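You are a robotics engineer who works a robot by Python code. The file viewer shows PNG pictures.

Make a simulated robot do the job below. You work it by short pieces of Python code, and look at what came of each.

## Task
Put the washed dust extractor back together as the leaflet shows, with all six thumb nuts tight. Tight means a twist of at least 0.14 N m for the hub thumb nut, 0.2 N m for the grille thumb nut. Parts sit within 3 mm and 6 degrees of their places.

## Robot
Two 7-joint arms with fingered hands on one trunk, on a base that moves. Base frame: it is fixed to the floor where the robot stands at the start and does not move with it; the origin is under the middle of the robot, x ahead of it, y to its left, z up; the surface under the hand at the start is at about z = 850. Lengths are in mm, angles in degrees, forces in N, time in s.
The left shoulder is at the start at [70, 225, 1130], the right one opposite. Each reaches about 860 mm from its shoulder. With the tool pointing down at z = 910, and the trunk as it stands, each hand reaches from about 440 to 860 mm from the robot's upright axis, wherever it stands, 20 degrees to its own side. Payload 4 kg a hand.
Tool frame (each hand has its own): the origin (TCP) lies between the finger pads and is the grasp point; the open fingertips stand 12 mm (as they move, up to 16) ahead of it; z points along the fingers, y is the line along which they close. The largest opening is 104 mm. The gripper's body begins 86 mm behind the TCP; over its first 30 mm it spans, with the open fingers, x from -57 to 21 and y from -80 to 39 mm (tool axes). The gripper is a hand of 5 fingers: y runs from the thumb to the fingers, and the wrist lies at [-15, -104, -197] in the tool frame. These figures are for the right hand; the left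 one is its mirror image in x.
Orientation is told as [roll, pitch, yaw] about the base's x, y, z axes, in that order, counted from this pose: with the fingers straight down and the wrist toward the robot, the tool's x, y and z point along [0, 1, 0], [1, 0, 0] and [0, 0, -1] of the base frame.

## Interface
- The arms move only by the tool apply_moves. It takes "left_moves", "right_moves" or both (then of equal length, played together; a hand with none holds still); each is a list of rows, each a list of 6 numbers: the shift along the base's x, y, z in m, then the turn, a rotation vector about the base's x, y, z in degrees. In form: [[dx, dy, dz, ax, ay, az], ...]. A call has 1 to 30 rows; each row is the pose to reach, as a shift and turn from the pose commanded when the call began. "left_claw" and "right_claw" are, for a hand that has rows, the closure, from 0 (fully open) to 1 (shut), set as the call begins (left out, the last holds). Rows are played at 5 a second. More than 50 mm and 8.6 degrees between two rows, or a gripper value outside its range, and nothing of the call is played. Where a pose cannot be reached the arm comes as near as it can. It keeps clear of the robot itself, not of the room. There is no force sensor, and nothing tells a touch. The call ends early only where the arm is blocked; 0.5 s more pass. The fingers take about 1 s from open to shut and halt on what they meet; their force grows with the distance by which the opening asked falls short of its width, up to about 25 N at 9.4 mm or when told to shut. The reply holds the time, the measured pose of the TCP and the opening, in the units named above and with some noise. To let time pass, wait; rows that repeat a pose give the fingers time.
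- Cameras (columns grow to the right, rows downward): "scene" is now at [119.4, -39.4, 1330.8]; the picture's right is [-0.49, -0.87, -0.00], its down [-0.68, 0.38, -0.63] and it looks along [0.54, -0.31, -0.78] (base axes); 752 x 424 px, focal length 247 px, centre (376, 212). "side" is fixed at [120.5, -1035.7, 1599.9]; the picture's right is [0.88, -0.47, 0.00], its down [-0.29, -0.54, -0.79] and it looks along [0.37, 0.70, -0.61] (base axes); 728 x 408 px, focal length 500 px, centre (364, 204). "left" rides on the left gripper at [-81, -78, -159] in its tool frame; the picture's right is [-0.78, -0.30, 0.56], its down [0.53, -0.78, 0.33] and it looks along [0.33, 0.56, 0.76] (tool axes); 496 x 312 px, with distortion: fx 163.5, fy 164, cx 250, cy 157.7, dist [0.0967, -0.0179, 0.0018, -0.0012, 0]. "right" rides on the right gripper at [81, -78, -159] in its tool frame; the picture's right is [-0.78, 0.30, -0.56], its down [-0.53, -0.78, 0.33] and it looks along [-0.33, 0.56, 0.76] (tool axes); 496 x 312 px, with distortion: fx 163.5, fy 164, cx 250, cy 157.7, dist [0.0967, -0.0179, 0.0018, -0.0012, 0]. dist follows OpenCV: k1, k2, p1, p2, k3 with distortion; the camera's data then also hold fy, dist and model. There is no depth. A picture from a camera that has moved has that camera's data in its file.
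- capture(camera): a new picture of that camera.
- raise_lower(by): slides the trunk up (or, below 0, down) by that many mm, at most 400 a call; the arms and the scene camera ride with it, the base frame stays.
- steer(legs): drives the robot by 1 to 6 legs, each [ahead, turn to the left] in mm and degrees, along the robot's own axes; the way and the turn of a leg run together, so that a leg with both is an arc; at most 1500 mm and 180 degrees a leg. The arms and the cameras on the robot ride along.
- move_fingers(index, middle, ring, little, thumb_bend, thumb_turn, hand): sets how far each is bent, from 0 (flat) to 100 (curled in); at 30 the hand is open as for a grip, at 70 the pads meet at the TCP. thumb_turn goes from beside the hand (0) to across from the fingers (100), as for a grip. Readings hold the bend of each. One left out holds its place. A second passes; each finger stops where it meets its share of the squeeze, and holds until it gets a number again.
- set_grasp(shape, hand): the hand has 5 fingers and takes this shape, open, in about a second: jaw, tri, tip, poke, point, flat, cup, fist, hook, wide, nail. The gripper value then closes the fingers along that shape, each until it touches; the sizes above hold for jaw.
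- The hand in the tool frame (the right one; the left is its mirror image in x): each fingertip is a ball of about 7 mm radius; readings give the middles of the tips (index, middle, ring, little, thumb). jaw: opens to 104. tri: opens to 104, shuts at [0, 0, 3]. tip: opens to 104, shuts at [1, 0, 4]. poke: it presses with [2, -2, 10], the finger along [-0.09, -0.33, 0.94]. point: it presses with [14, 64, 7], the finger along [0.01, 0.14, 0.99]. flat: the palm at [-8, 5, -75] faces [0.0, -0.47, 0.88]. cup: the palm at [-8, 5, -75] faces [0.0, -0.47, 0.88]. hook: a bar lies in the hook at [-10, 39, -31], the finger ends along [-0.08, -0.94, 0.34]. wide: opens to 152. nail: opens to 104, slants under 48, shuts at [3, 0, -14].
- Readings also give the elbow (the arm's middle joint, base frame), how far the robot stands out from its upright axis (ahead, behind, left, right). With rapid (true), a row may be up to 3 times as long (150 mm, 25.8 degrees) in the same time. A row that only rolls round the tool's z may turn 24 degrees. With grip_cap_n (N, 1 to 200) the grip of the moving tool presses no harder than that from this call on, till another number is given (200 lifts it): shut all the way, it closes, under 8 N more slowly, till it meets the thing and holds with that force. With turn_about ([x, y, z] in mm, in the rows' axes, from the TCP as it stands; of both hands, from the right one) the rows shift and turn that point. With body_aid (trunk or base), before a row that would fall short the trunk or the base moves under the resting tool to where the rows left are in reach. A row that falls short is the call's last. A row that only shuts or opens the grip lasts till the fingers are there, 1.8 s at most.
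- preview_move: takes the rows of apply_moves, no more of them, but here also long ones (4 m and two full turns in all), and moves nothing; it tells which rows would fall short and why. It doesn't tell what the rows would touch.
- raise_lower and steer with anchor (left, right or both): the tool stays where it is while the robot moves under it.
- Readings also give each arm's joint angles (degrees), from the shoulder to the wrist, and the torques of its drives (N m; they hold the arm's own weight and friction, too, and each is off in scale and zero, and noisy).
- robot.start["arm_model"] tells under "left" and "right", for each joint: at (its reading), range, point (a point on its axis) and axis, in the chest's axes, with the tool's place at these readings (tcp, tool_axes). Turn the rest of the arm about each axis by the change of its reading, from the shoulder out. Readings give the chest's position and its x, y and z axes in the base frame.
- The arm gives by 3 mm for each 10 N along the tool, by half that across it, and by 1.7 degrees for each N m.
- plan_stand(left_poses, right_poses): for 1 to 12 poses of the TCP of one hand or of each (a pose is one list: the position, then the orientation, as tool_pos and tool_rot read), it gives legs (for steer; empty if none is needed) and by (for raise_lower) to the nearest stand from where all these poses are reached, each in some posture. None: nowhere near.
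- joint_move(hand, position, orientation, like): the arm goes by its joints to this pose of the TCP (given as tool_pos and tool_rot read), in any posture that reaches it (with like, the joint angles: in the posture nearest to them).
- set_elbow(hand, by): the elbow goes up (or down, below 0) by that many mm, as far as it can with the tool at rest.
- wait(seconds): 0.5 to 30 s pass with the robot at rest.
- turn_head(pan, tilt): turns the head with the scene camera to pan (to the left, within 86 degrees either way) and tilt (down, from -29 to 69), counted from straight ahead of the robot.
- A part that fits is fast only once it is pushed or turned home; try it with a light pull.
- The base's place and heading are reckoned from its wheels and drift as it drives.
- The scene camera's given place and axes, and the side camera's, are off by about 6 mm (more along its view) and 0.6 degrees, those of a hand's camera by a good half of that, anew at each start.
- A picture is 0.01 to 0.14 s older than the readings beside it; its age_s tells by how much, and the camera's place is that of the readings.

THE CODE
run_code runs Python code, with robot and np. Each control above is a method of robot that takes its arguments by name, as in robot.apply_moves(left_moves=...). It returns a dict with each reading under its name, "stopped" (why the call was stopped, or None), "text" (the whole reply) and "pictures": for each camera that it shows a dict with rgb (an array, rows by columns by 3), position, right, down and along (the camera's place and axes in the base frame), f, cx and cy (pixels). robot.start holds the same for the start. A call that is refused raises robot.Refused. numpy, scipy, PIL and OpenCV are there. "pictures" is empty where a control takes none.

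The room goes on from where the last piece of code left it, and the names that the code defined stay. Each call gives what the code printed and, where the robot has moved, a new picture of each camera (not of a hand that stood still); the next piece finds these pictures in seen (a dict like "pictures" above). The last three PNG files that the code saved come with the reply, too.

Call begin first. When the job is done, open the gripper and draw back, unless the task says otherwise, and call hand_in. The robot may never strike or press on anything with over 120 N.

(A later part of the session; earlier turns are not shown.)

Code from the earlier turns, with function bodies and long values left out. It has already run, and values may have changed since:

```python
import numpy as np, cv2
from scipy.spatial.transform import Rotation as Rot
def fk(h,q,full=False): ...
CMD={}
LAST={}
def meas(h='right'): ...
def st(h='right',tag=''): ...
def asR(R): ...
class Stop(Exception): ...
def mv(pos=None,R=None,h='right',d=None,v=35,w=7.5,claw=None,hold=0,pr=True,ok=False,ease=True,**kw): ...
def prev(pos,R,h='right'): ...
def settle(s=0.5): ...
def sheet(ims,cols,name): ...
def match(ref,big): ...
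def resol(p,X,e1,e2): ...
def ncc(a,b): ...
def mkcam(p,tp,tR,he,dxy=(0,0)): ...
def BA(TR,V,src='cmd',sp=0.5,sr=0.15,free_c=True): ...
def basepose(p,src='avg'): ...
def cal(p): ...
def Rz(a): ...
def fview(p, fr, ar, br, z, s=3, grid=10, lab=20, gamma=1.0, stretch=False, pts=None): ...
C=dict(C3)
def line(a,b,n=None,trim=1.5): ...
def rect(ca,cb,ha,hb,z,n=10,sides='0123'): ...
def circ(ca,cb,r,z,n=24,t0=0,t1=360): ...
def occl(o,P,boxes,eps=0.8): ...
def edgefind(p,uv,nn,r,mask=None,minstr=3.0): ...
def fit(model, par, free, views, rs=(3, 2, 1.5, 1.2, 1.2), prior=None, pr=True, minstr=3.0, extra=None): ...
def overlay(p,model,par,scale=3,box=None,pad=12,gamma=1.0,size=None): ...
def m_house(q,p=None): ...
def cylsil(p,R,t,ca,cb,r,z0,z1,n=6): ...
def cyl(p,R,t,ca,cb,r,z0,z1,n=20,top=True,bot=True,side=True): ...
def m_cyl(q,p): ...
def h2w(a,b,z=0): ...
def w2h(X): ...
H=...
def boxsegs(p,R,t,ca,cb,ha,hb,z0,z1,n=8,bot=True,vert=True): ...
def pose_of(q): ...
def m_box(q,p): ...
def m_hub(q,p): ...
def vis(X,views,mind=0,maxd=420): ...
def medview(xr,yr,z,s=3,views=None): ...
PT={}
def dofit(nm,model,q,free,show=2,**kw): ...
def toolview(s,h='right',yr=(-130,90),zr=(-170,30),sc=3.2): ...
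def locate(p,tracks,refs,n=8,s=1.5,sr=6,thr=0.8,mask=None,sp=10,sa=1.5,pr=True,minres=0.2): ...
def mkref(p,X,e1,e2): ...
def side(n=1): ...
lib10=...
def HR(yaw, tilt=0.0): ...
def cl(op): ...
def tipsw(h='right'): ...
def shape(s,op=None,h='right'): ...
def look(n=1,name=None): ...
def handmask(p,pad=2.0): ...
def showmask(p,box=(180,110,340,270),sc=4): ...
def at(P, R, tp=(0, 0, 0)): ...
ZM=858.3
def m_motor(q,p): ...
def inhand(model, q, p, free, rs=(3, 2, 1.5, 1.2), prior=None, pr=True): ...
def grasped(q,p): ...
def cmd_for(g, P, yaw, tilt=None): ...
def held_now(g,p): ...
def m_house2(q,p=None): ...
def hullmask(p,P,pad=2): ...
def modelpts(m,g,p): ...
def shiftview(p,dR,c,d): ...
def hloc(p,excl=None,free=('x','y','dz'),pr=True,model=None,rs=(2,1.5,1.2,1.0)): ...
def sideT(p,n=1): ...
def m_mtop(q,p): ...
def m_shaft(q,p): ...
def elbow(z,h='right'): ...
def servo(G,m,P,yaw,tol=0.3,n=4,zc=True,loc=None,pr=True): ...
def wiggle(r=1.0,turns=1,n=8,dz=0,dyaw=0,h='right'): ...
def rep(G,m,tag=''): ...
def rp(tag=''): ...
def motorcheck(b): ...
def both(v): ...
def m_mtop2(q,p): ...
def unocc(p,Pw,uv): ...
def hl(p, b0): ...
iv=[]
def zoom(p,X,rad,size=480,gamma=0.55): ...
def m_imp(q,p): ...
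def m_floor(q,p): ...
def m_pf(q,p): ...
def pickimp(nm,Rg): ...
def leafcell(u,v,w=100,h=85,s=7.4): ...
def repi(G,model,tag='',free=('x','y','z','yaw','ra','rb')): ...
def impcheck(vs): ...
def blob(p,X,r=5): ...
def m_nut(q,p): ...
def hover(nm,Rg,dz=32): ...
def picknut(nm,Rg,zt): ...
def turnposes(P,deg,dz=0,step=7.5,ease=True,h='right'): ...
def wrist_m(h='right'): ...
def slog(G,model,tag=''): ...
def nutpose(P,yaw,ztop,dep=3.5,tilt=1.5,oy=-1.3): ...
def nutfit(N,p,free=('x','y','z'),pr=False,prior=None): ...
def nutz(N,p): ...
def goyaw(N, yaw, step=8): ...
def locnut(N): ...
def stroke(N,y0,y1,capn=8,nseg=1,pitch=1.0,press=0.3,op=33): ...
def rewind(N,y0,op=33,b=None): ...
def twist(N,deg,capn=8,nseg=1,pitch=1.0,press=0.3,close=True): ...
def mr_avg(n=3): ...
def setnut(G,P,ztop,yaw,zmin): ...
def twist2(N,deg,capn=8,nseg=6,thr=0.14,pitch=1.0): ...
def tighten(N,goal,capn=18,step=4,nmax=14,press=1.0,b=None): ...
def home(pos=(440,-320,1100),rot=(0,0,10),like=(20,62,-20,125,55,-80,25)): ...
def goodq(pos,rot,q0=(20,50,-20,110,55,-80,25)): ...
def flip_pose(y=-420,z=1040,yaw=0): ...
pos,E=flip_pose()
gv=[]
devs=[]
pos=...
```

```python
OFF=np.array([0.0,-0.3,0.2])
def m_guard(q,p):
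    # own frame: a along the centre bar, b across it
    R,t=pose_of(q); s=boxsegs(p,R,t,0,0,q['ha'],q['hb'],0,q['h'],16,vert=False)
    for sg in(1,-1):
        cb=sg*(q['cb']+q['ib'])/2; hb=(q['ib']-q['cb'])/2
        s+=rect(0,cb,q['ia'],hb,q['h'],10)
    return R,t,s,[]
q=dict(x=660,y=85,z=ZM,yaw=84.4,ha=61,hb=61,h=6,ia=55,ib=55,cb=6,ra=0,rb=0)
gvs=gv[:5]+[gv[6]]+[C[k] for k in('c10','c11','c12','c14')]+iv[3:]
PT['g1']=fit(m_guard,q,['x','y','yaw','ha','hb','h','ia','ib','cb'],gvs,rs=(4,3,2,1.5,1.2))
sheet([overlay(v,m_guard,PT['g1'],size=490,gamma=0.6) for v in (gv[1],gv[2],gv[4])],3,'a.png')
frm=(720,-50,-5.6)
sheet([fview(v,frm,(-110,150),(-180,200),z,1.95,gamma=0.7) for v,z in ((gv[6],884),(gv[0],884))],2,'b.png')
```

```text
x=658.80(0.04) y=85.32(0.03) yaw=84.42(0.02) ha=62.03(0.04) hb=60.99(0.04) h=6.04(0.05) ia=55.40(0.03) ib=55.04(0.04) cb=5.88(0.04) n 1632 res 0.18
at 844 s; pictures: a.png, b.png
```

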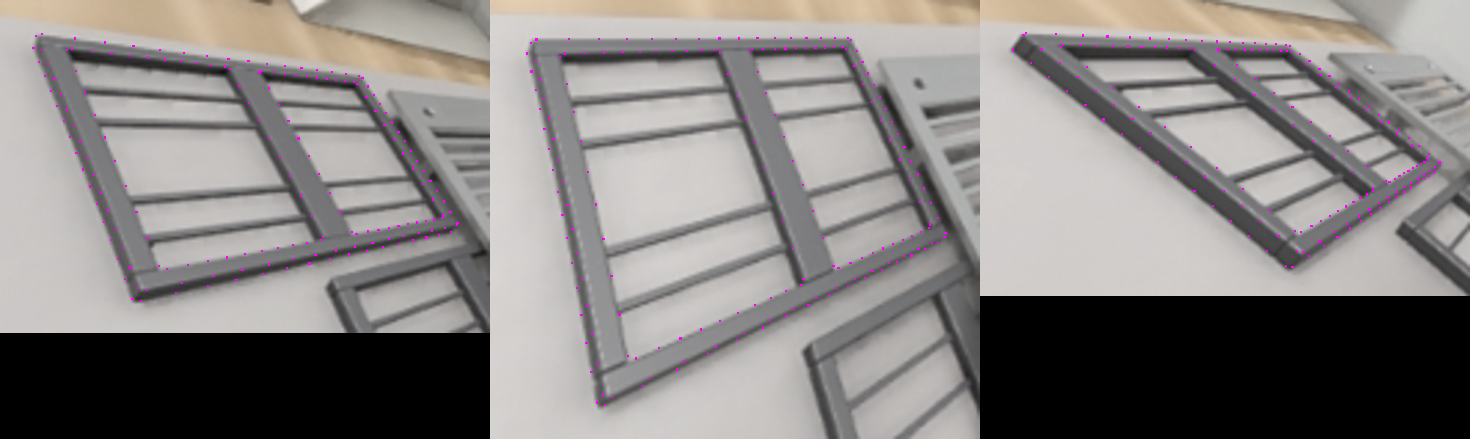

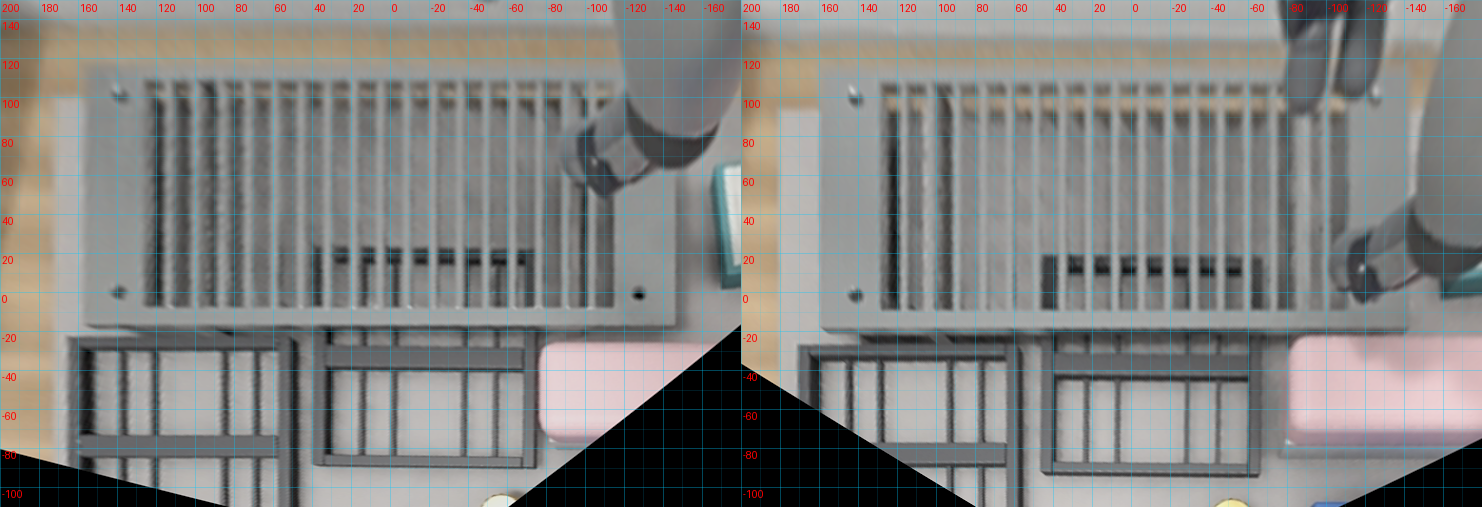

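```python
def m_grille(q,p):
    R,t=pose_of(q); s=boxsegs(p,R,t,0,0,q['ha'],q['hb'],-q['h'],0,24,vert=False)
    s+=rect(0,0,q['ia'],q['ib'],0,14,'13')
    for sa in(1,-1):
        for sb in(1,-1): s+=circ(sa*q['sa'],sb*q['sb'],q['rh'],0,10)
    return R,t,s,[]
X=np.array([720,-50,0])+Rz(-5.6)@[51,5,0]
q=dict(x=X[0],y=X[1],z=880,yaw=-5.6,ha=68,hb=154,h=4,ia=59,ib=122,sa=52,sb=137,rh=3.5,ra=0,rb=0)
gvs=gv+[C[k] for k in('c10','c11','d1','c14')]
PT['gr']=fit(m_grille,q,['x','y','z','yaw','ha','hb','h','ib','rh'],gvs,rs=(4,3,2,1.5,1.2))
X=np.array([720,-50,0])+Rz(-5.6)@[-33,-8,0]
def notgr(p,Pw,uv):
    R,t=pose_of(PT['gr']); return ~occl(R.T@(p['position']-t),(Pw-t)@R,[((-70,-156,-6),(70,156,1))])
PT['g2']=fit(m_guard,dict(PT['g1'],x=X[0],y=X[1]),['x','y','yaw'],gvs,rs=(4,3,2,1.5,1.2),extra=notgr)
sheet([overlay(v,m_grille,PT['gr'],size=490,gamma=0.8) for v in (gv[0],gv[6],C['d1'])]+[overlay(v,m_guard,PT['g2'],size=490,gamma=0.6) for v in (gv[0],gv[5],C['d1'])],3,'a.png')
```

```text
x=772.16(0.09) y=-45.55(0.04) z=877.30(0.06) yaw=-5.71(0.02) ha=64.81(0.07) hb=156.26(0.07) h=0.01(0.08) ib=124.02(0.07) rh=0.03(0.07) n 1242 res 0.16
x=686.51(0.05) y=-54.97(0.04) yaw=83.50(0.06) n 744 res 0.36
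at 844 s; pictures: a.png
```

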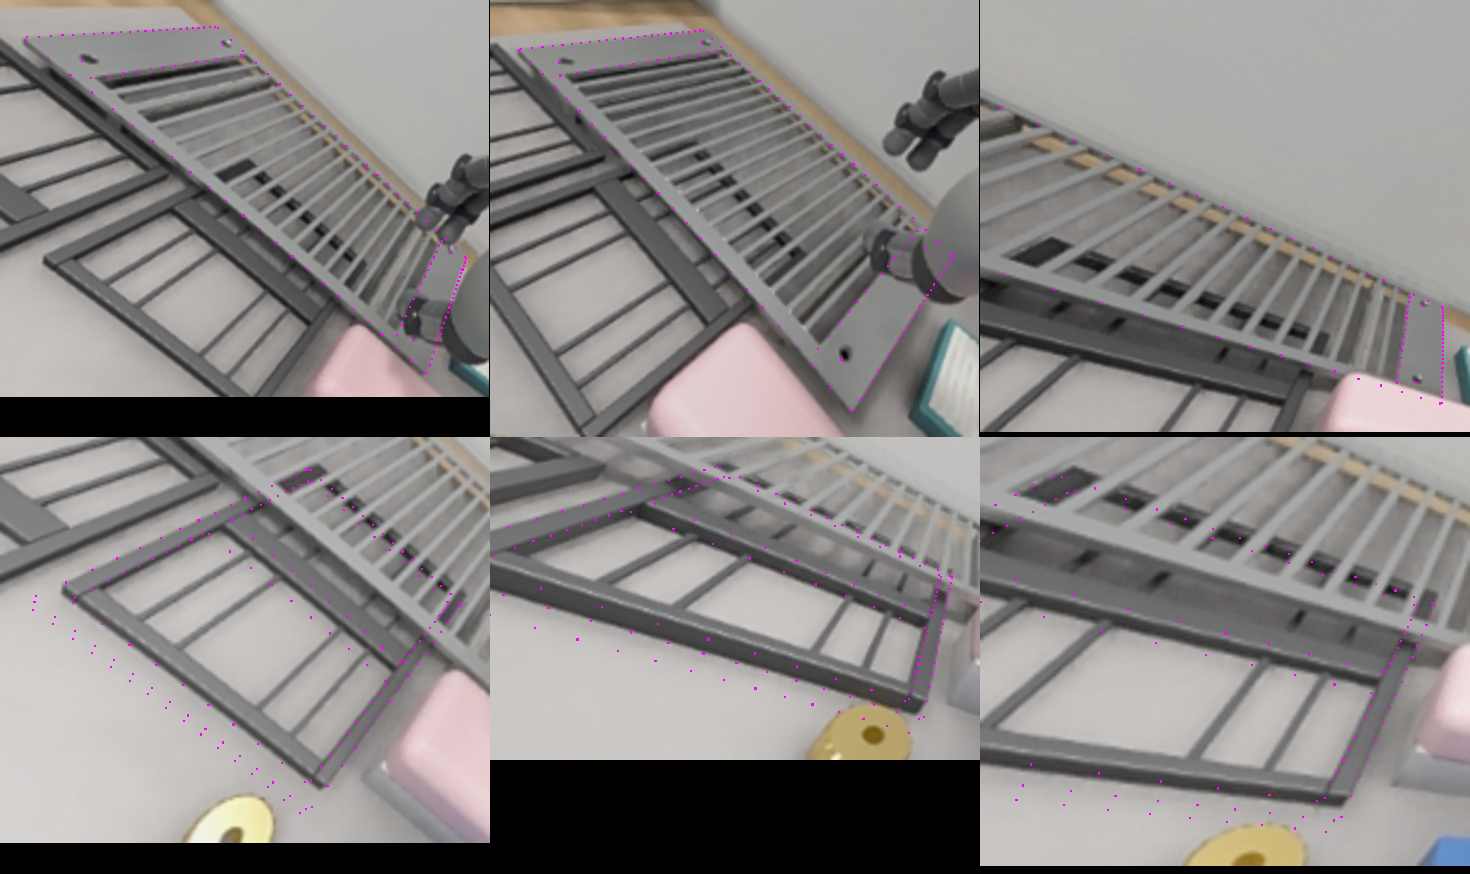

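```python
q=dict(PT['gr']); X=np.array([q['x'],q['y'],0])+Rz(-5.6)@[3.5,0,0]; q.update(x=X[0],y=X[1],ha=68.5,h=3.5,rh=3.7,ia=58,yaw=-5.6)
PT['gr']=fit(m_grille,q,['x','y','z','yaw','ha','hb','h','ib','rh','sa','sb'],gvs,rs=(2,1.5,1.2),prior=dict(h=0.3,rh=0.3))
PT['g2']=fit(m_guard,dict(PT['g1'],x=694,y=-55.5),['x','y','yaw'],gvs,rs=(3,2,1.5,1.2),extra=notgr)
frm=(PT['gr']['x'],PT['gr']['y'],PT['gr']['yaw'])
fview(gv[6],frm,(-150,80),(-175,175),PT['gr']['z'],3.6,gamma=0.8).save('a.png')
q=dict(x=655,y=-233,z=872,yaw=-5.6,ha=24,hb=111,h=22)
cvs=[C[k] for k in('c0','c1','c4','c5','c6','c7','c8','c11','d0','d1','d2','d3','d4','d6')]+[gv[0],gv[5]]
PT['cv']=fit(m_box,q,['x','y','z','yaw','ha','hb','h'],cvs,rs=(5,4,3,2,1.5,1.2))
sheet([overlay(v,m_box,PT['cv'],size=490,gamma=0.9) for v in (C['c6'],C['c1'],C['d1'])],3,'b.png')
```

```text
x=776.36(0.11) y=-45.95(0.04) z=877.19(0.08) yaw=-5.66(0.02) ha=69.09(0.08) hb=156.34(0.07) h=4.71(0.08) ib=124.14(0.08) rh=3.40(0.05) sa=51.99(0.09) sb=137.18(0.09) n 1212 res 0.16
x=694.81(0.02) y=-55.77(0.04) yaw=83.74(0.03) n 973 res 0.22
x=648.01(0.09) y=-232.17(0.04) z=880.63(0.13) yaw=-5.79(0.05) ha=23.04(0.06) hb=109.51(0.05) h=14.59(0.13) n 604 res 0.24
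at 844 s; pictures: a.png, b.png
```

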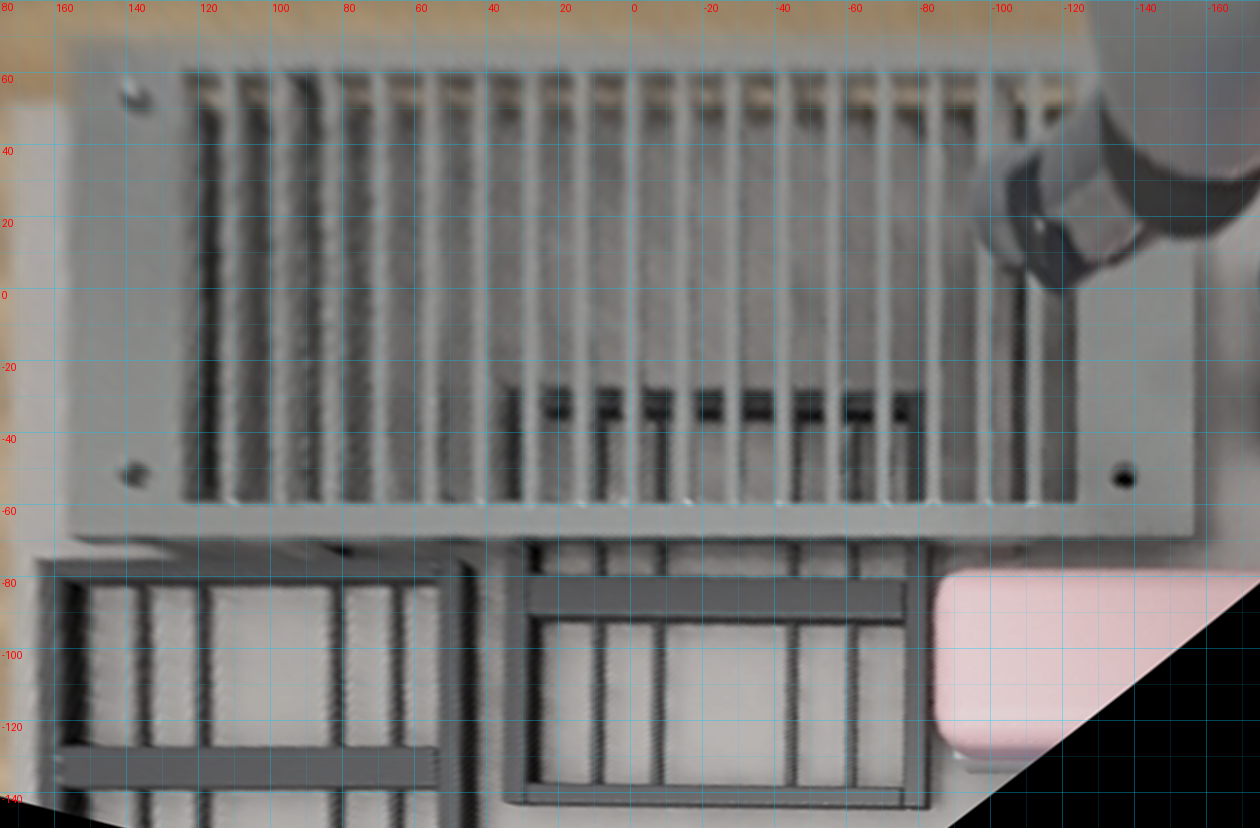

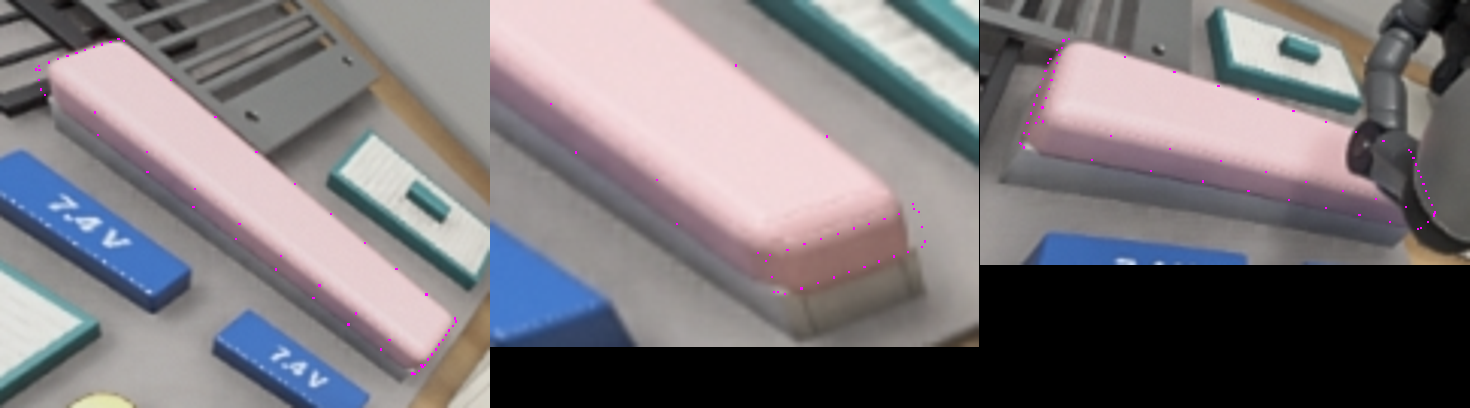

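```python
mv((680,-60,970),(0,-10,10),pr=False)
q=PT['g1']; Rg=HR(q['yaw']-90,1.5)
print(prev(at((q['x'],q['y'],ZM+8),Rg,(0,-1,3.4)),Rg)[:60])
mv((q['x'],q['y'],940),Rg,claw=cl(26))
def pickbar(nm,Rg,capn=6,off=(0,0),extra=None,lift=15):
    q=PT[nm]; P=np.array([q['x'],q['y'],0])+Rz(q['yaw'])@[off[0],off[1],0]
    mv(at(P+[0,0,ZM+22],Rg,(0,-1.0,3.4)),Rg,v=12,pr=False)
    p=look(2); q2=fit(m_guard,q,['x','y','yaw'],[p],rs=(3,2,1.5,1.2),extra=extra)
    if q2['_res']>0.3 or np.hypot(q2['x']-q['x'],q2['y']-q['y'])>1.5: overlay(p,m_guard,q,size=600,gamma=0.6).save('a.png'); raise Stop('moved')
    mv(at(P+[0,0,ZM+10.5],Rg,(0,-1.0,3.4)),Rg,v=5,pr=False)
    mv(d=(0,0,-2.8),v=2,pr=False); p=look(); print('dev',p['TP']-CMD['right'][0],p['TP'])
    mv(claw=1.0,grip_cap_n=capn,hold=2); print(LAST['right_fingertips'])
    p0=look(); q2=fit(m_guard,q,['x','y','yaw'],[p0],rs=(2,1.5,1.2),extra=extra)
    G=grasped(q2,p0); print({k:round(G[k],2) for k in('x','y','z','yaw')})
    if not lift: return G,inhand(m_guard,G,p0,[])[1],p0
    mv(d=(0,0,lift),v=3,pr=False)
    p=look(2); G1,m=inhand(m_guard,G,p,['x','y','z','yaw','ra','rb'],prior=dict(z=2,ra=5,rb=5),rs=(4,3,2,1.5,1.2)); print(LAST['right_opening'])
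    return G1,m,p
G,m,p=pickbar('g1',Rg,lift=6); overlay(p,m,G,size=600,gamma=0.6).save('a.png')
```

```text
every row is in reach
right fingertips at the last pose, as 
 r pos [659.7  84.8 939.7] rot [-0.1, -1.4, -5.3] dev [ 0.9 -0.5 -0.3] [-0.1  0.1  0.3] open 28.4 q [72, -4, -83, 58, 34, -74, 73] 
x=658.29(0.05) y=84.54(0.07) yaw=84.35(0.07) n 127 res 0.24
dev [-0.2 -0.2  1.3] [659.5  85.3 870.6]
 r pos [659.   86.7 871.6] rot [0.0, -1.4, -5.6] dev [-0.7  1.2  2.4] [ 0.   0.1 -0. ] open 4.4 q [68, -7, -88, 48, 32, -65, 75] 
[[8.4, 8.8, 3.9], [-8.8, 8.9, 4.0], [-25.1, -6.9, -60.7], [-35.6, -7.4, -67.4], [-1.2, -13.1, 4.1]]
x=657.28(0.05) y=84.92(0.07) yaw=84.30(0.06) n 120 res 0.17
{'x': np.float64(-1.92), 'y': np.float64(-1.24), 'z': np.float64(-11.96), 'yaw': np.float64(84.3)}
x=-1.66(0.08) y=-1.20(0.11) z=-12.65(0.22) yaw=84.45(0.08) ra=0.55(0.27) rb=0.67(0.29) n 120 res 0.22
4.3
at 854 s; pictures: scene, right, side, a.png
```

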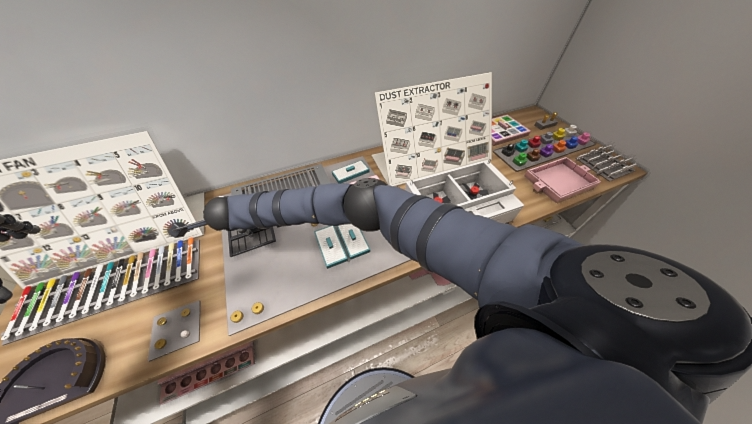

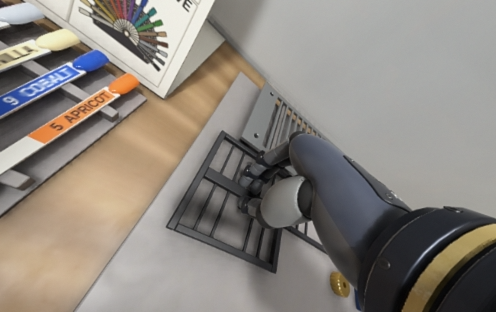

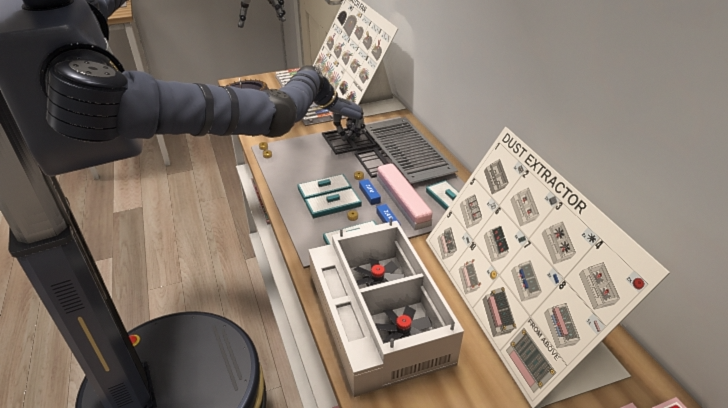

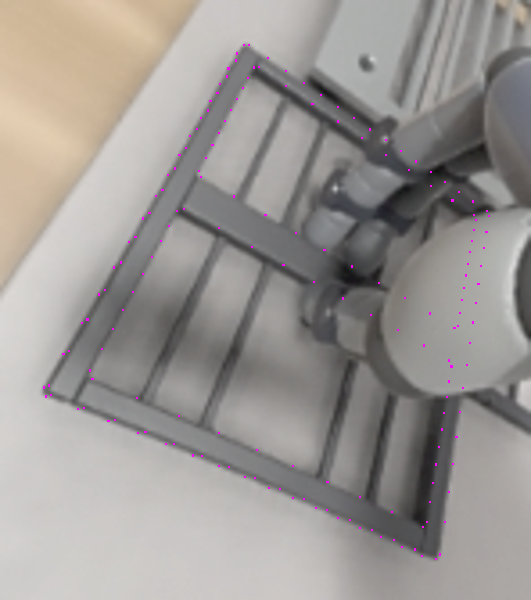

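```python
mv(d=(-25,0,1),v=5,pr=False)
mv(d=(0,0,12),v=4,pr=False)
for i in range(2):
    settle(1.0); p=look(2); G,m=inhand(m_guard,G,p,['x','y','z','yaw','ra','rb'],prior=dict(z=2,ra=5,rb=5)); print(LAST['right_opening'])
```

```text
x=-1.57(0.09) y=-1.26(0.11) z=-12.85(0.22) yaw=84.39(0.08) ra=0.48(0.31) rb=0.92(0.34) n 120 res 0.21
4.3
x=-1.67(0.09) y=-1.26(0.12) z=-12.94(0.21) yaw=85.28(0.08) ra=0.18(0.30) rb=0.67(0.32) n 121 res 0.21
4.3
at 859 s; pictures: scene, right, side
```

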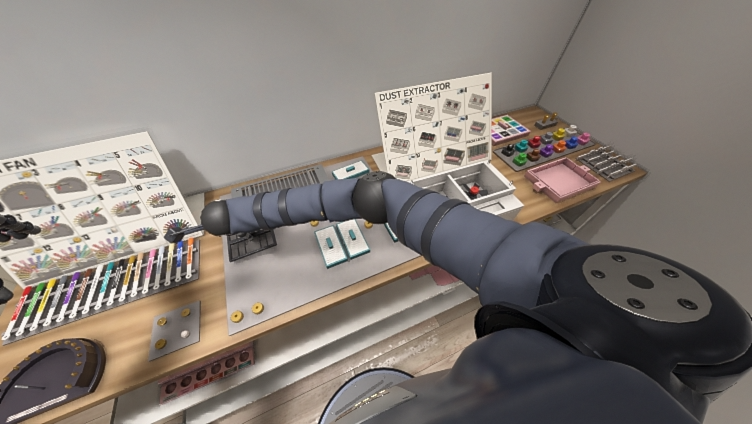

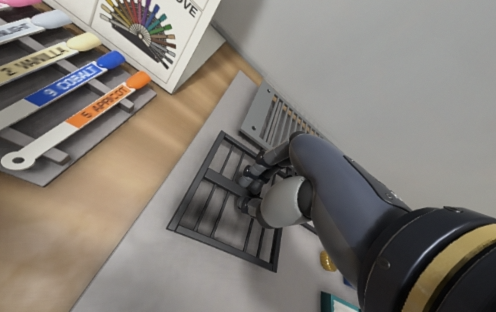

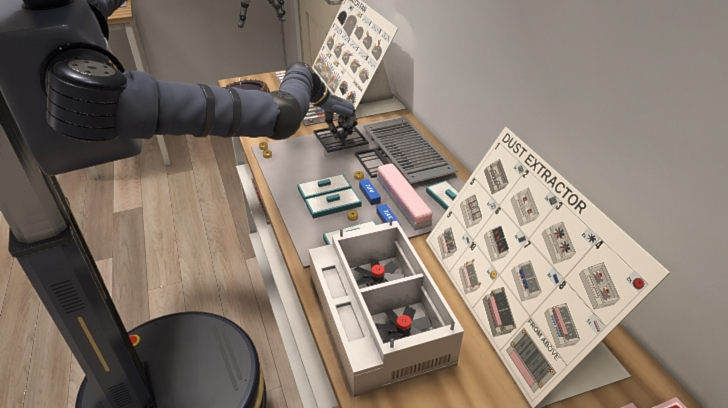

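```python
for i in range(3):
    settle(4.0); p=look(2); G,m=inhand(m_guard,G,p,['x','y','z','yaw','ra','rb'],prior=dict(z=2,ra=5,rb=5)); print(LAST['clock'],LAST['right_opening'],LAST['right_fingertips'][:2],LAST['right_fingertips'][4])
```

```text
x=-1.56(0.08) y=-1.25(0.12) z=-13.19(0.22) yaw=86.92(0.08) ra=2.27(0.22) rb=-0.92(0.24) n 123 res 0.16
863.1 4.2 [[9.0, 9.4, 4.1], [-7.3, 10.0, 4.0]] [-1.1, -12.6, 2.9]
x=-4.28(0.21) y=-1.72(0.34) z=-11.60(1.31) yaw=86.55(0.14) ra=2.00(0.68) rb=-3.90(1.15) n 73 res 0.33
867.1 0.0 [[8.3, 2.9, 4.2], [-8.6, 3.7, 4.3]] [0.0, -5.3, 2.7]
x=-4.14(0.13) y=-4.56(0.29) z=-12.33(1.15) yaw=86.40(0.11) ra=-3.24(0.66) rb=3.24(1.48) n 73 res 0.12
871.1 0.0 [[8.3, 2.9, 4.2], [-8.6, 3.7, 4.3]] [0.0, -5.3, 2.7]
at 871 s; pictures: scene, right, side
```

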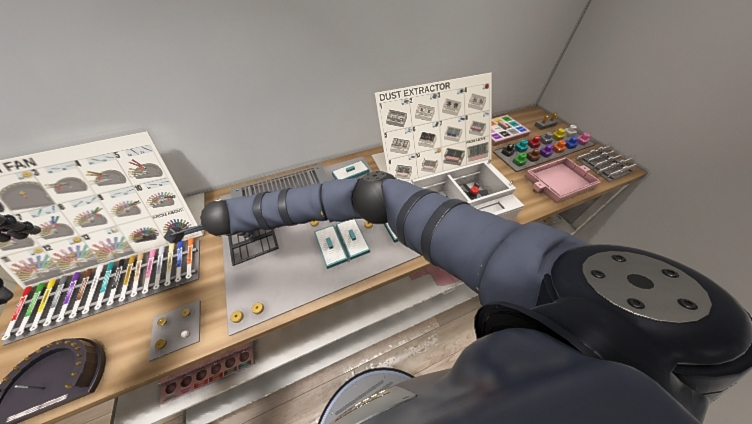

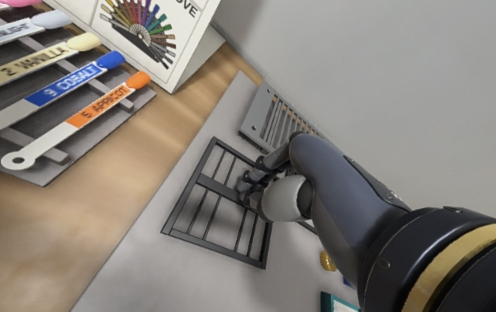

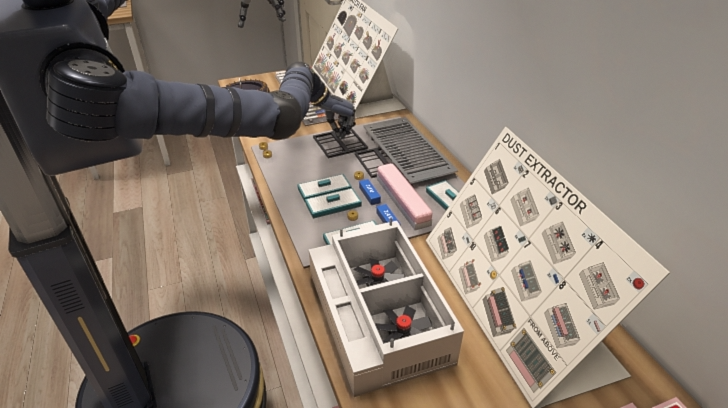

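```python
mv(d=(0,0,40),v=12,pr=False)
p=look(2)
def search(model,q,p,xs,ys,yaws,extra=None):
    best=None
    for dx in xs:
        for dy in ys:
            for a in yaws:
                try: r=fit(model,dict(q,x=q['x']+dx,y=q['y']+dy,yaw=q['yaw']+a),['x','y','yaw'],[p],rs=(4,2.5,1.5,1.2),pr=False,extra=extra)
                except Exception: continue
                sc=r['_n']/(0.2+r['_res'])
                if best is None or sc>best[0]: best=(sc,r)
    r=best[1]; print({k:round(float(r[k]),2) for k in('x','y','yaw','_n','_res')}); return r
q=search(m_guard,dict(PT['g1'],x=633,y=85,yaw=86),p,(-5,0,5),(-4,4),(-3,3)); PT['g1']=q
a=overlay(p,m_guard,q,size=500,gamma=0.6)
shape('nail',23); print(LAST['right_fingertips'],LAST['right_opening'])
Rg=HR(q['yaw']-90,0)
mv(at((q['x'],q['y'],ZM+25),Rg,(2.3,-0.5,-14.5)),Rg,v=12)
p=look(2); q=PT['g1']=fit(m_guard,q,['x','y','yaw'],[p],rs=(3,2,1.5,1.2))
sheet([a,overlay(p,m_guard,q,size=500,gamma=0.6)],2,'a.png')
```

```text
{'x': 631.8, 'y': 86.47, 'yaw': 86.5, '_n': 142.0, '_res': 0.19}
[[3.0, 17.7, -13.2], [-8.3, -3.3, -46.6], [-25.3, -7.0, -55.1], [-35.8, -8.4, -62.5], [1.8, -19.9, -15.1]] 23.2
 r pos [633.3  84.2 869.1] rot [0.1, 0.1, -3.6] dev [ 1.1 -0.2  0.5] [ 0.1  0.1 -0.1] open 23.7 q [67, -3, -89, 58, 33, -68, 77] 
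x=631.57(0.05) y=86.06(0.07) yaw=86.46(0.06) n 126 res 0.18
at 877 s; pictures: scene, right, side, a.png
```

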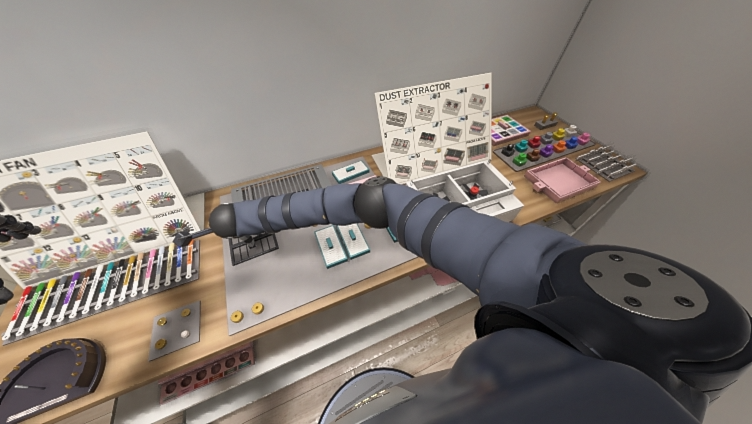

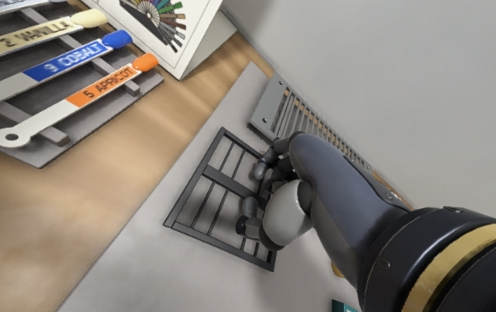

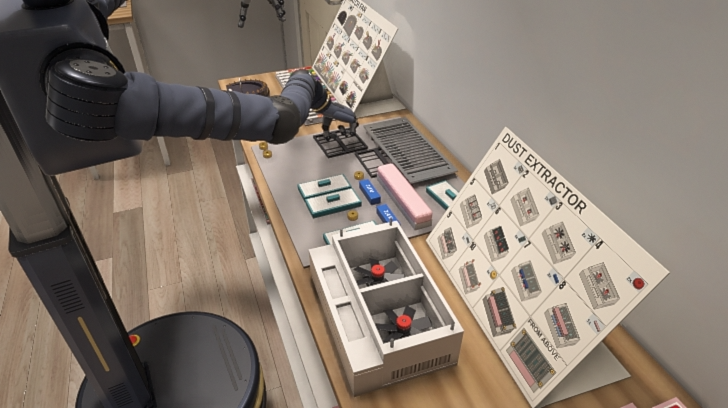

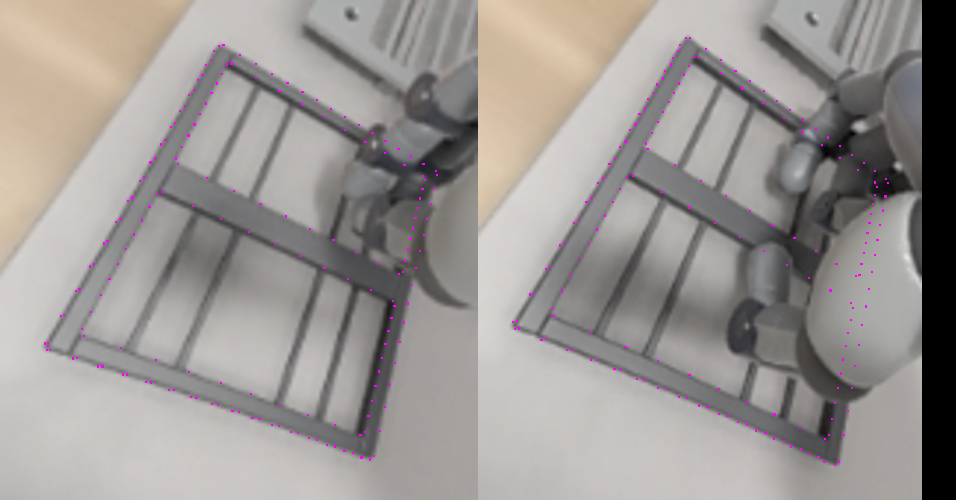

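```python
lib10b=lib10[lib10.index('def handmask'):lib10.index('def showmask')].replace("t=T[4]; a=np.array([t[0],t[1]*0.6-21,-19])","t=T[4]; a=np.array([t[0],t[1]*0.6-21,-19]) if t[2]>-8 else np.array([t[0],t[1]-22,-19])").replace("if t[2]>-25:","if t[2]>-25 and t[2]<-8: cap_(t,t+[0,15,-6],7.3); cap_(t+[0,15,-6],[t[0]+4,t[1]*0.5+40,-42],8.5); cap_([t[0]+4,t[1]*0.5+40,-42],[t[0],30,-85],9)\n        elif t[2]>-25:")
exec(lib10b)
def touchdown(step=1.5,nmax=10,thr=1.3):
    for k in range(nmax):
        mv(d=(0,0,-step),v=1.5,pr=False); p=look(); dev=p['TP']-CMD['right'][0]; print('  tcp z %.1f dev'%p['TP'][2],dev)
        if dev[2]>thr: break
    return p
mv((None,None,856),v=4,pr=False); p=touchdown()
mv(claw=1.0,grip_cap_n=5,hold=2); print(LAST['right_fingertips'])
p0=look(); q2=fit(m_guard,q,['x','y','yaw'],[p0],rs=(2,1.5,1.2)); G=grasped(q2,p0); print({k:round(G[k],2) for k in('x','y','z','yaw')})
mv(d=(0,0,8),v=8,pr=False)
for i in range(3):
    p=look(2); G,m=inhand(m_guard,G,p,['x','y','z','yaw','ra','rb'],prior=dict(z=2,ra=5,rb=5),rs=(4,3,2,1.5,1.2)); print(LAST['clock'],LAST['right_opening'],held_now(G,p)[0],LAST['right_fingertips'][0],LAST['right_fingertips'][4])
    if i<2: settle(4)
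overlay(p,m,G,size=600,gamma=0.6).save('a.png')
```

```text
tcp z 854.0 dev [-0.  -0.2 -0.5]
  tcp z 853.1 dev [ 0.8 -0.5  0.1]
  tcp z 851.4 dev [-0.1 -0.1 -0.1]
  tcp z 850.7 dev [0.2 0.2 0.7]
  tcp z 849.6 dev [-0.3  0.   1.1]
  tcp z 849.8 dev [-0.   0.3  2.8]
 r pos [633.7  83.8 850. ] rot [0.2, -0.3, -3.6] dev [ 1.5 -0.6  3. ] [ 0.2 -0.3 -0.1] open 11.5 q [65, -4, -90, 55, 31, -65, 77] 
[[2.9, 12.7, -14.9], [-8.4, -4.6, -49.3], [-25.2, -7.1, -57.2], [-36.3, -8.6, -62.7], [3.6, -12.9, -16.2]]
x=632.87(0.06) y=86.62(0.06) yaw=86.46(0.07) n 123 res 0.35
{'x': np.float64(-0.37), 'y': np.float64(2.2), 'z': np.float64(8.82), 'yaw': np.float64(86.46)}
x=-0.48(0.08) y=2.22(0.10) z=8.07(0.18) yaw=87.89(0.07) ra=3.29(0.21) rb=-0.67(0.23) n 114 res 0.13
883.6 9.2 [631.4  85.9 862.8] [4.2, 11.8, -14.5] [2.2, -12.0, -16.0]
x=-0.61(0.08) y=2.41(0.09) z=7.80(0.18) yaw=84.96(0.07) ra=2.15(0.23) rb=0.40(0.28) n 119 res 0.15
887.6 8.9 [631.5  86.4 862.5] [2.7, 10.6, -14.1] [2.5, -12.8, -15.3]
x=-0.62(0.08) y=2.41(0.09) z=7.83(0.18) yaw=84.96(0.07) ra=2.18(0.23) rb=0.36(0.28) n 119 res 0.13
891.6 8.9 [631.5  86.4 862.5] [2.7, 10.6, -14.1] [2.5, -12.8, -15.3]
at 892 s; pictures: scene, right, side, a.png
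```

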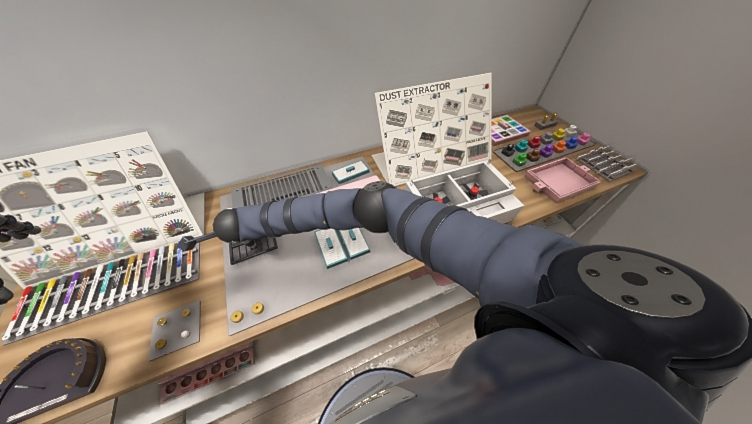

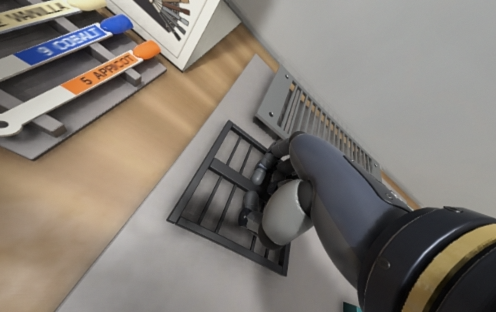

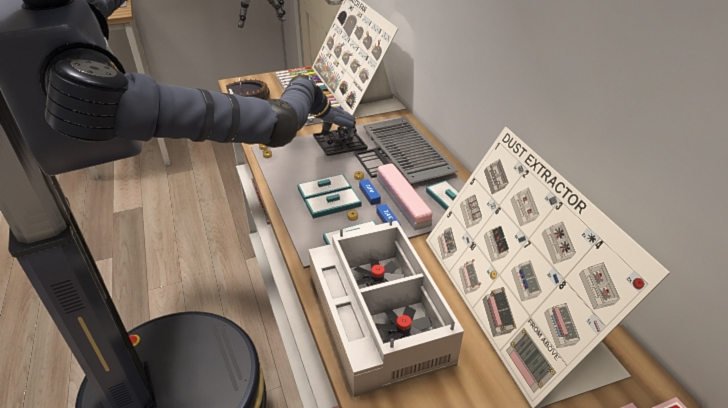

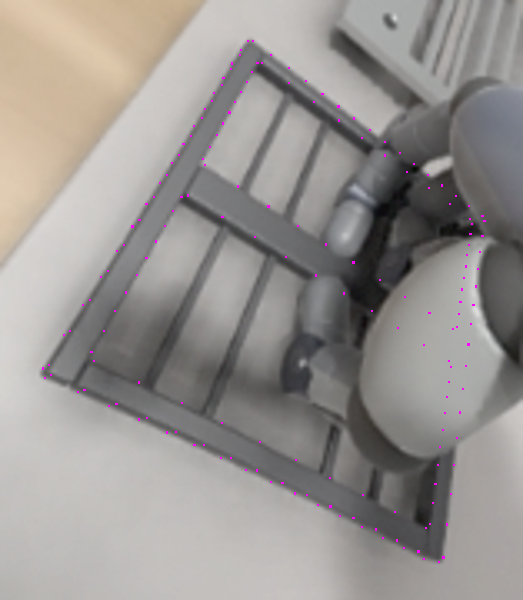

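```python
def gfit(G,n=1,pr=True,model=None,rs=(4,3,2,1.5,1.2),extra_mask=None):
    p=look(n); G1,m=inhand(model or m_guard,G,p,['x','y','z','yaw','ra','rb'],prior=dict(z=2,ra=5,rb=5),rs=rs,pr=pr); return G1,m,p
mv(d=(0,0,6),v=4,pr=False)
mv((540,60,None),v=15,pr=False); G,m,p=gfit(G); print(LAST['clock'],LAST['right_opening'])
mv(R=HR(40),w=5,pr=False); G,m,p=gfit(G); print(LAST['clock'],LAST['right_opening'])
mv(R=HR(80),w=5); G,m,p=gfit(G); print(LAST['clock'],LAST['right_opening'])
for i in range(2):
    wiggle(2,turns=2); G,m,p=gfit(G); print(LAST['clock'],LAST['right_opening'],held_now(G,p))
```

```text
x=-0.56(0.09) y=2.41(0.10) z=7.73(0.18) yaw=84.95(0.08) ra=2.04(0.23) rb=0.62(0.28) n 113 res 0.17
895.0 8.9
x=-0.65(0.09) y=2.14(0.11) z=7.71(0.19) yaw=87.77(0.07) ra=2.75(0.23) rb=0.69(0.25) n 119 res 0.28
897.6 8.9
 r pos [540.   59.6 860.2] rot [0.0, 0.1, 79.8] dev [ 0.  -0.4 -0.8] [-0.1  0.  -0.2] open 8.8 q [73, 16, -100, 74, 96, -38, -29] 
x=-0.85(0.10) y=2.08(0.11) z=7.78(0.20) yaw=88.26(0.07) ra=3.44(0.22) rb=-0.72(0.24) n 120 res 0.22
899.7 8.8
x=-1.07(0.10) y=2.43(0.11) z=8.02(0.20) yaw=86.49(0.07) ra=2.90(0.24) rb=-0.49(0.26) n 118 res 0.20
903.4 8.8 (array([537.4,  59.3, 868.7]), array([170.3,  -0.3,   3.2]))
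x=-0.89(0.10) y=2.39(0.10) z=7.86(0.19) yaw=86.46(0.07) ra=2.72(0.23) rb=-0.09(0.27) n 118 res 0.26
907.3 8.8 (array([537.3,  59.5, 868.9]), array([170.2,   0.1,   3. ]))
at 907 s; pictures: scene, right, side
```

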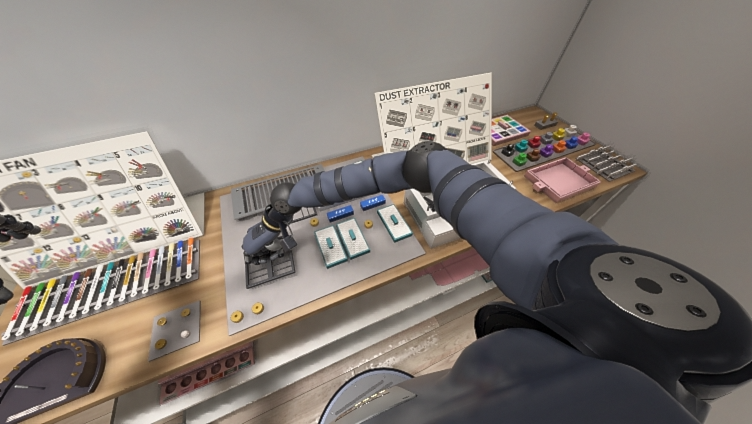

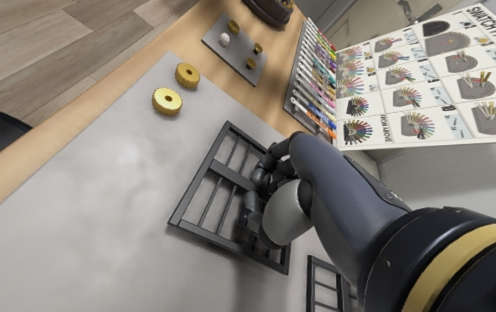

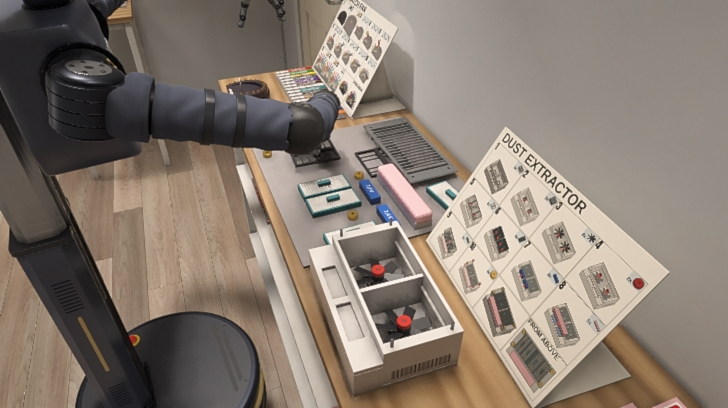

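```python
GY=H['yaw']+180
def corners(G,p,ha=62,hb=61):
    X,e=held_now(G,p); R,t=pose_of(G); W=p['TR']@G['Rg'].T
    return np.array([w2h(W@(R@np.array([sa*ha,sb*hb,0])+t)+p['TP']) for sa in(1,-1) for sb in(1,-1)])
def hloc_g(p,m,G):
    v=dict(p); v['mask']=p['mask']|hullmask(p,modelpts(m,G,p),2)
    return hloc(v,pr=False)|{'mask':p['mask']}
def align(G,P,yaw,model,n=5,tol=0.45,ytol=0.35,dims=(62,61),rs=(3,2,1.5,1.2),ttol=0.7):
    for i in range(n):
        G,m,p=gfit(G,pr=False,model=model,rs=rs); p=hloc_g(p,m,G); X,e=held_now(G,p); d=np.array(P)-X; dy=(yaw-e[0]+180)%360-180
        print(' err',np.round(d,2).tolist(),'yaw %.2f'%dy,'tilt',np.round(e[1:],1).tolist(),'ihz %.1f res %.2f n %d'%(G['z'],G['_res'],G['_n']))
        if np.abs(d[:2]).max()<tol and abs(d[2])<1.2 and abs(dy)<ytol and np.abs(e[1:]).max()<ttol: break
        if np.abs(d).max()>8 or abs(dy)>8: raise Stop('far off')
        if i<n-1:
            Rw=Rot.from_euler('ZYX',e,degrees=True).as_matrix(); dR=Rot.from_rotvec(0.9*Rot.from_matrix(Rz(yaw)@Rw.T).as_rotvec()).as_matrix()
            c,Rc=CMD['right']; t=X-p['TP']
            mv(c+0.85*d+t-dR@t,dR@Rc,v=3,w=2,pr=False)
    return G,m,p
mv(d=(0,0,40),v=12,pr=False); mv(d=(0,0,70),v=20,pr=False)
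mv((480,-250,975),v=25); elbow(1130)
c,Rc=cmd_for(G,h2w(0,-65.8,978),GY); mv(c,Rc,v=25)
G,m,p=align(G,h2w(0,-65.8,978),GY,m_guard,n=2,tol=1.5,ytol=1)
mv(d=(0,0,-28),v=8,pr=False)
G,m,p=align(G,h2w(0,-65.8,949.5),GY,m_guard); print(corners(G,p))
overlay(p,m,G,size=700,gamma=0.7,pad=25).save('a.png')
```

```text
r pos [ 479.4 -251.2  976.7] rot [0.0, 0.0, 80.2] dev [-0.6 -1.2  1.7] [-0.  -0.   0.2] open 8.8 q [80, 66, -91, 102, 114, -56, -56] 
elbow [204.9, -503.9, 1135.8] r pos [ 479.9 -250.8  976.9] rot [0.0, 0.0, 80.2] dev [-0.1 -0.8  1.9] [-0.  -0.   0.2] open 8.4 q [46, 60, -45, 102, 98, -73, -50] 
 r pos [ 442.6 -574.8  970.9] rot [0.0, -2.8, 80.8] dev [ 0.5 -0.9  0.9] [-0.1 -0.1  0. ] open 8.4 q [46, 70, -38, 49, 111, -100, -105] 
 err [-0.73, -0.03, 1.27] yaw 0.22 tilt [1.1, -0.3] ihz 7.5 res 0.29 n 110
 err [-0.77, -0.17, -0.24] yaw 0.08 tilt [-0.5, 0.1] ihz 7.7 res 0.29 n 114
 err [-0.39, 0.21, -0.47] yaw 0.10 tilt [-0.6, 0.2] ihz 7.8 res 0.29 n 113
[[ -61.7 -126.8  950.8]
 [ -61.5   -4.8  950.3]
 [  62.3 -127.   949.6]
 [  62.5   -5.1  949.1]]
at 921 s; pictures: scene, right, side, a.png
```

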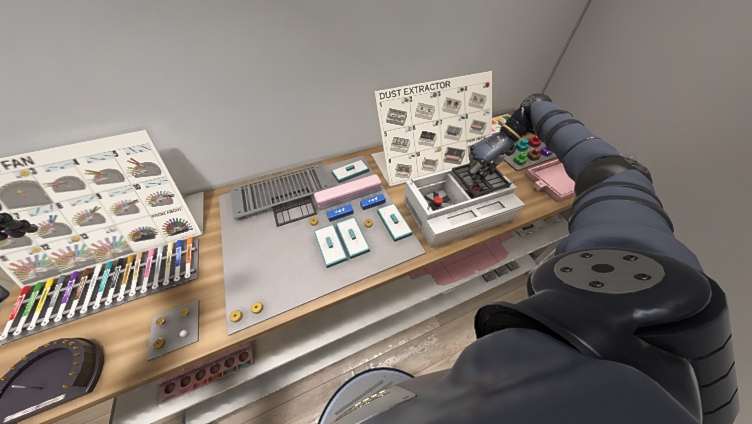

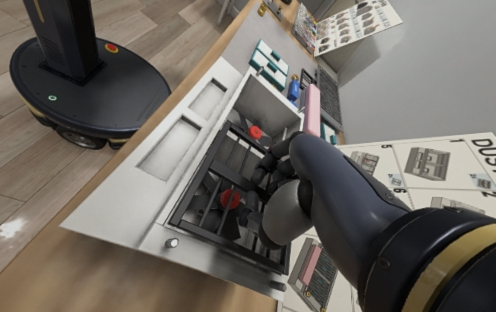

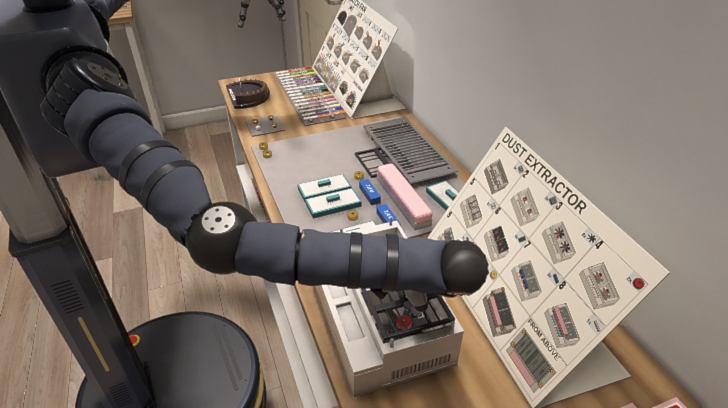

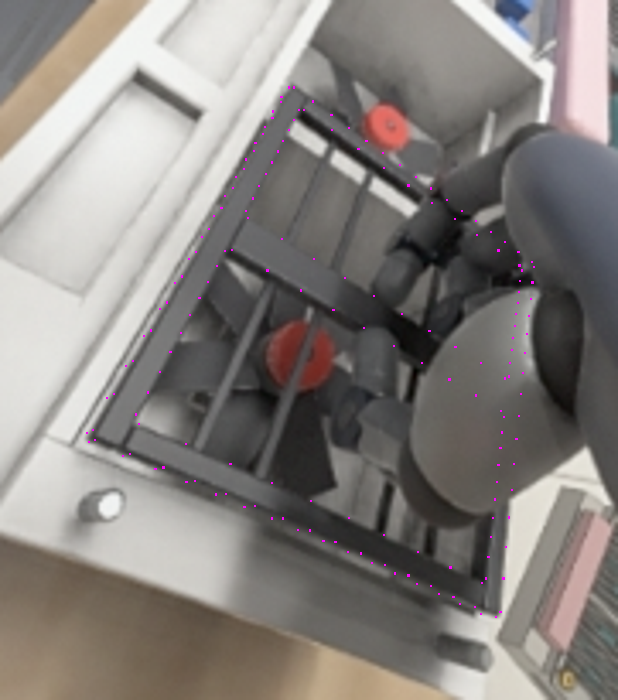

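```python
def lower(G,model,steps,dims=(62,61),lat=None,tmax=3.0,rs=(3,2,1.5,1.2)):
    for dz in steps:
        d=np.array([0,0,-dz],float)
        if lat is not None: d[:2]=lat[:2]; lat=None
        mv(d=d,v=2,pr=False); G1,m,p=gfit(G,pr=False,model=model,rs=rs); p=hloc_g(p,m,G1); X,e=held_now(G1,p); dev=p['TP']-CMD['right'][0]
        print(np.round(w2h(X),1).tolist(),'yaw %.1f'%((e[0]-H['yaw']+45)%90-45),'tilt',np.round(e[1:],1).tolist(),'dev',dev,'ihz %.1f res %.2f n %d op %.1f'%(G1['z'],G1['_res'],G1['_n'],LAST['right_opening']))
        bad=np.abs(e[1:]).max()>tmax or dev[2]>1.8 or abs(G1['z']-G['z'])>1.5; G=G1
        if bad: break
    return G,m,p,X,bad
G,m,p,X,bad=lower(G,m_guard,(3,2,2,3,4),lat=Rz(H['yaw'])@[-0.3,0.5,0])
print(corners(G,p)); overlay(p,m,G,size=600,gamma=0.7,pad=25).save('a.png')
```

```text
[-2.2, -66.7, 948.4] yaw -1.4 tilt [-4.1, 5.0] dev [ 1.4  0.1 -0.8] ihz 9.2 res 0.41 n 87 op 8.3
[[ -65.2 -125.9  958.1]
 [ -62.9   -4.4  947.4]
 [  58.5 -129.   949.3]
 [  60.7   -7.5  938.6]]
at 922 s; pictures: scene, side, a.png
```

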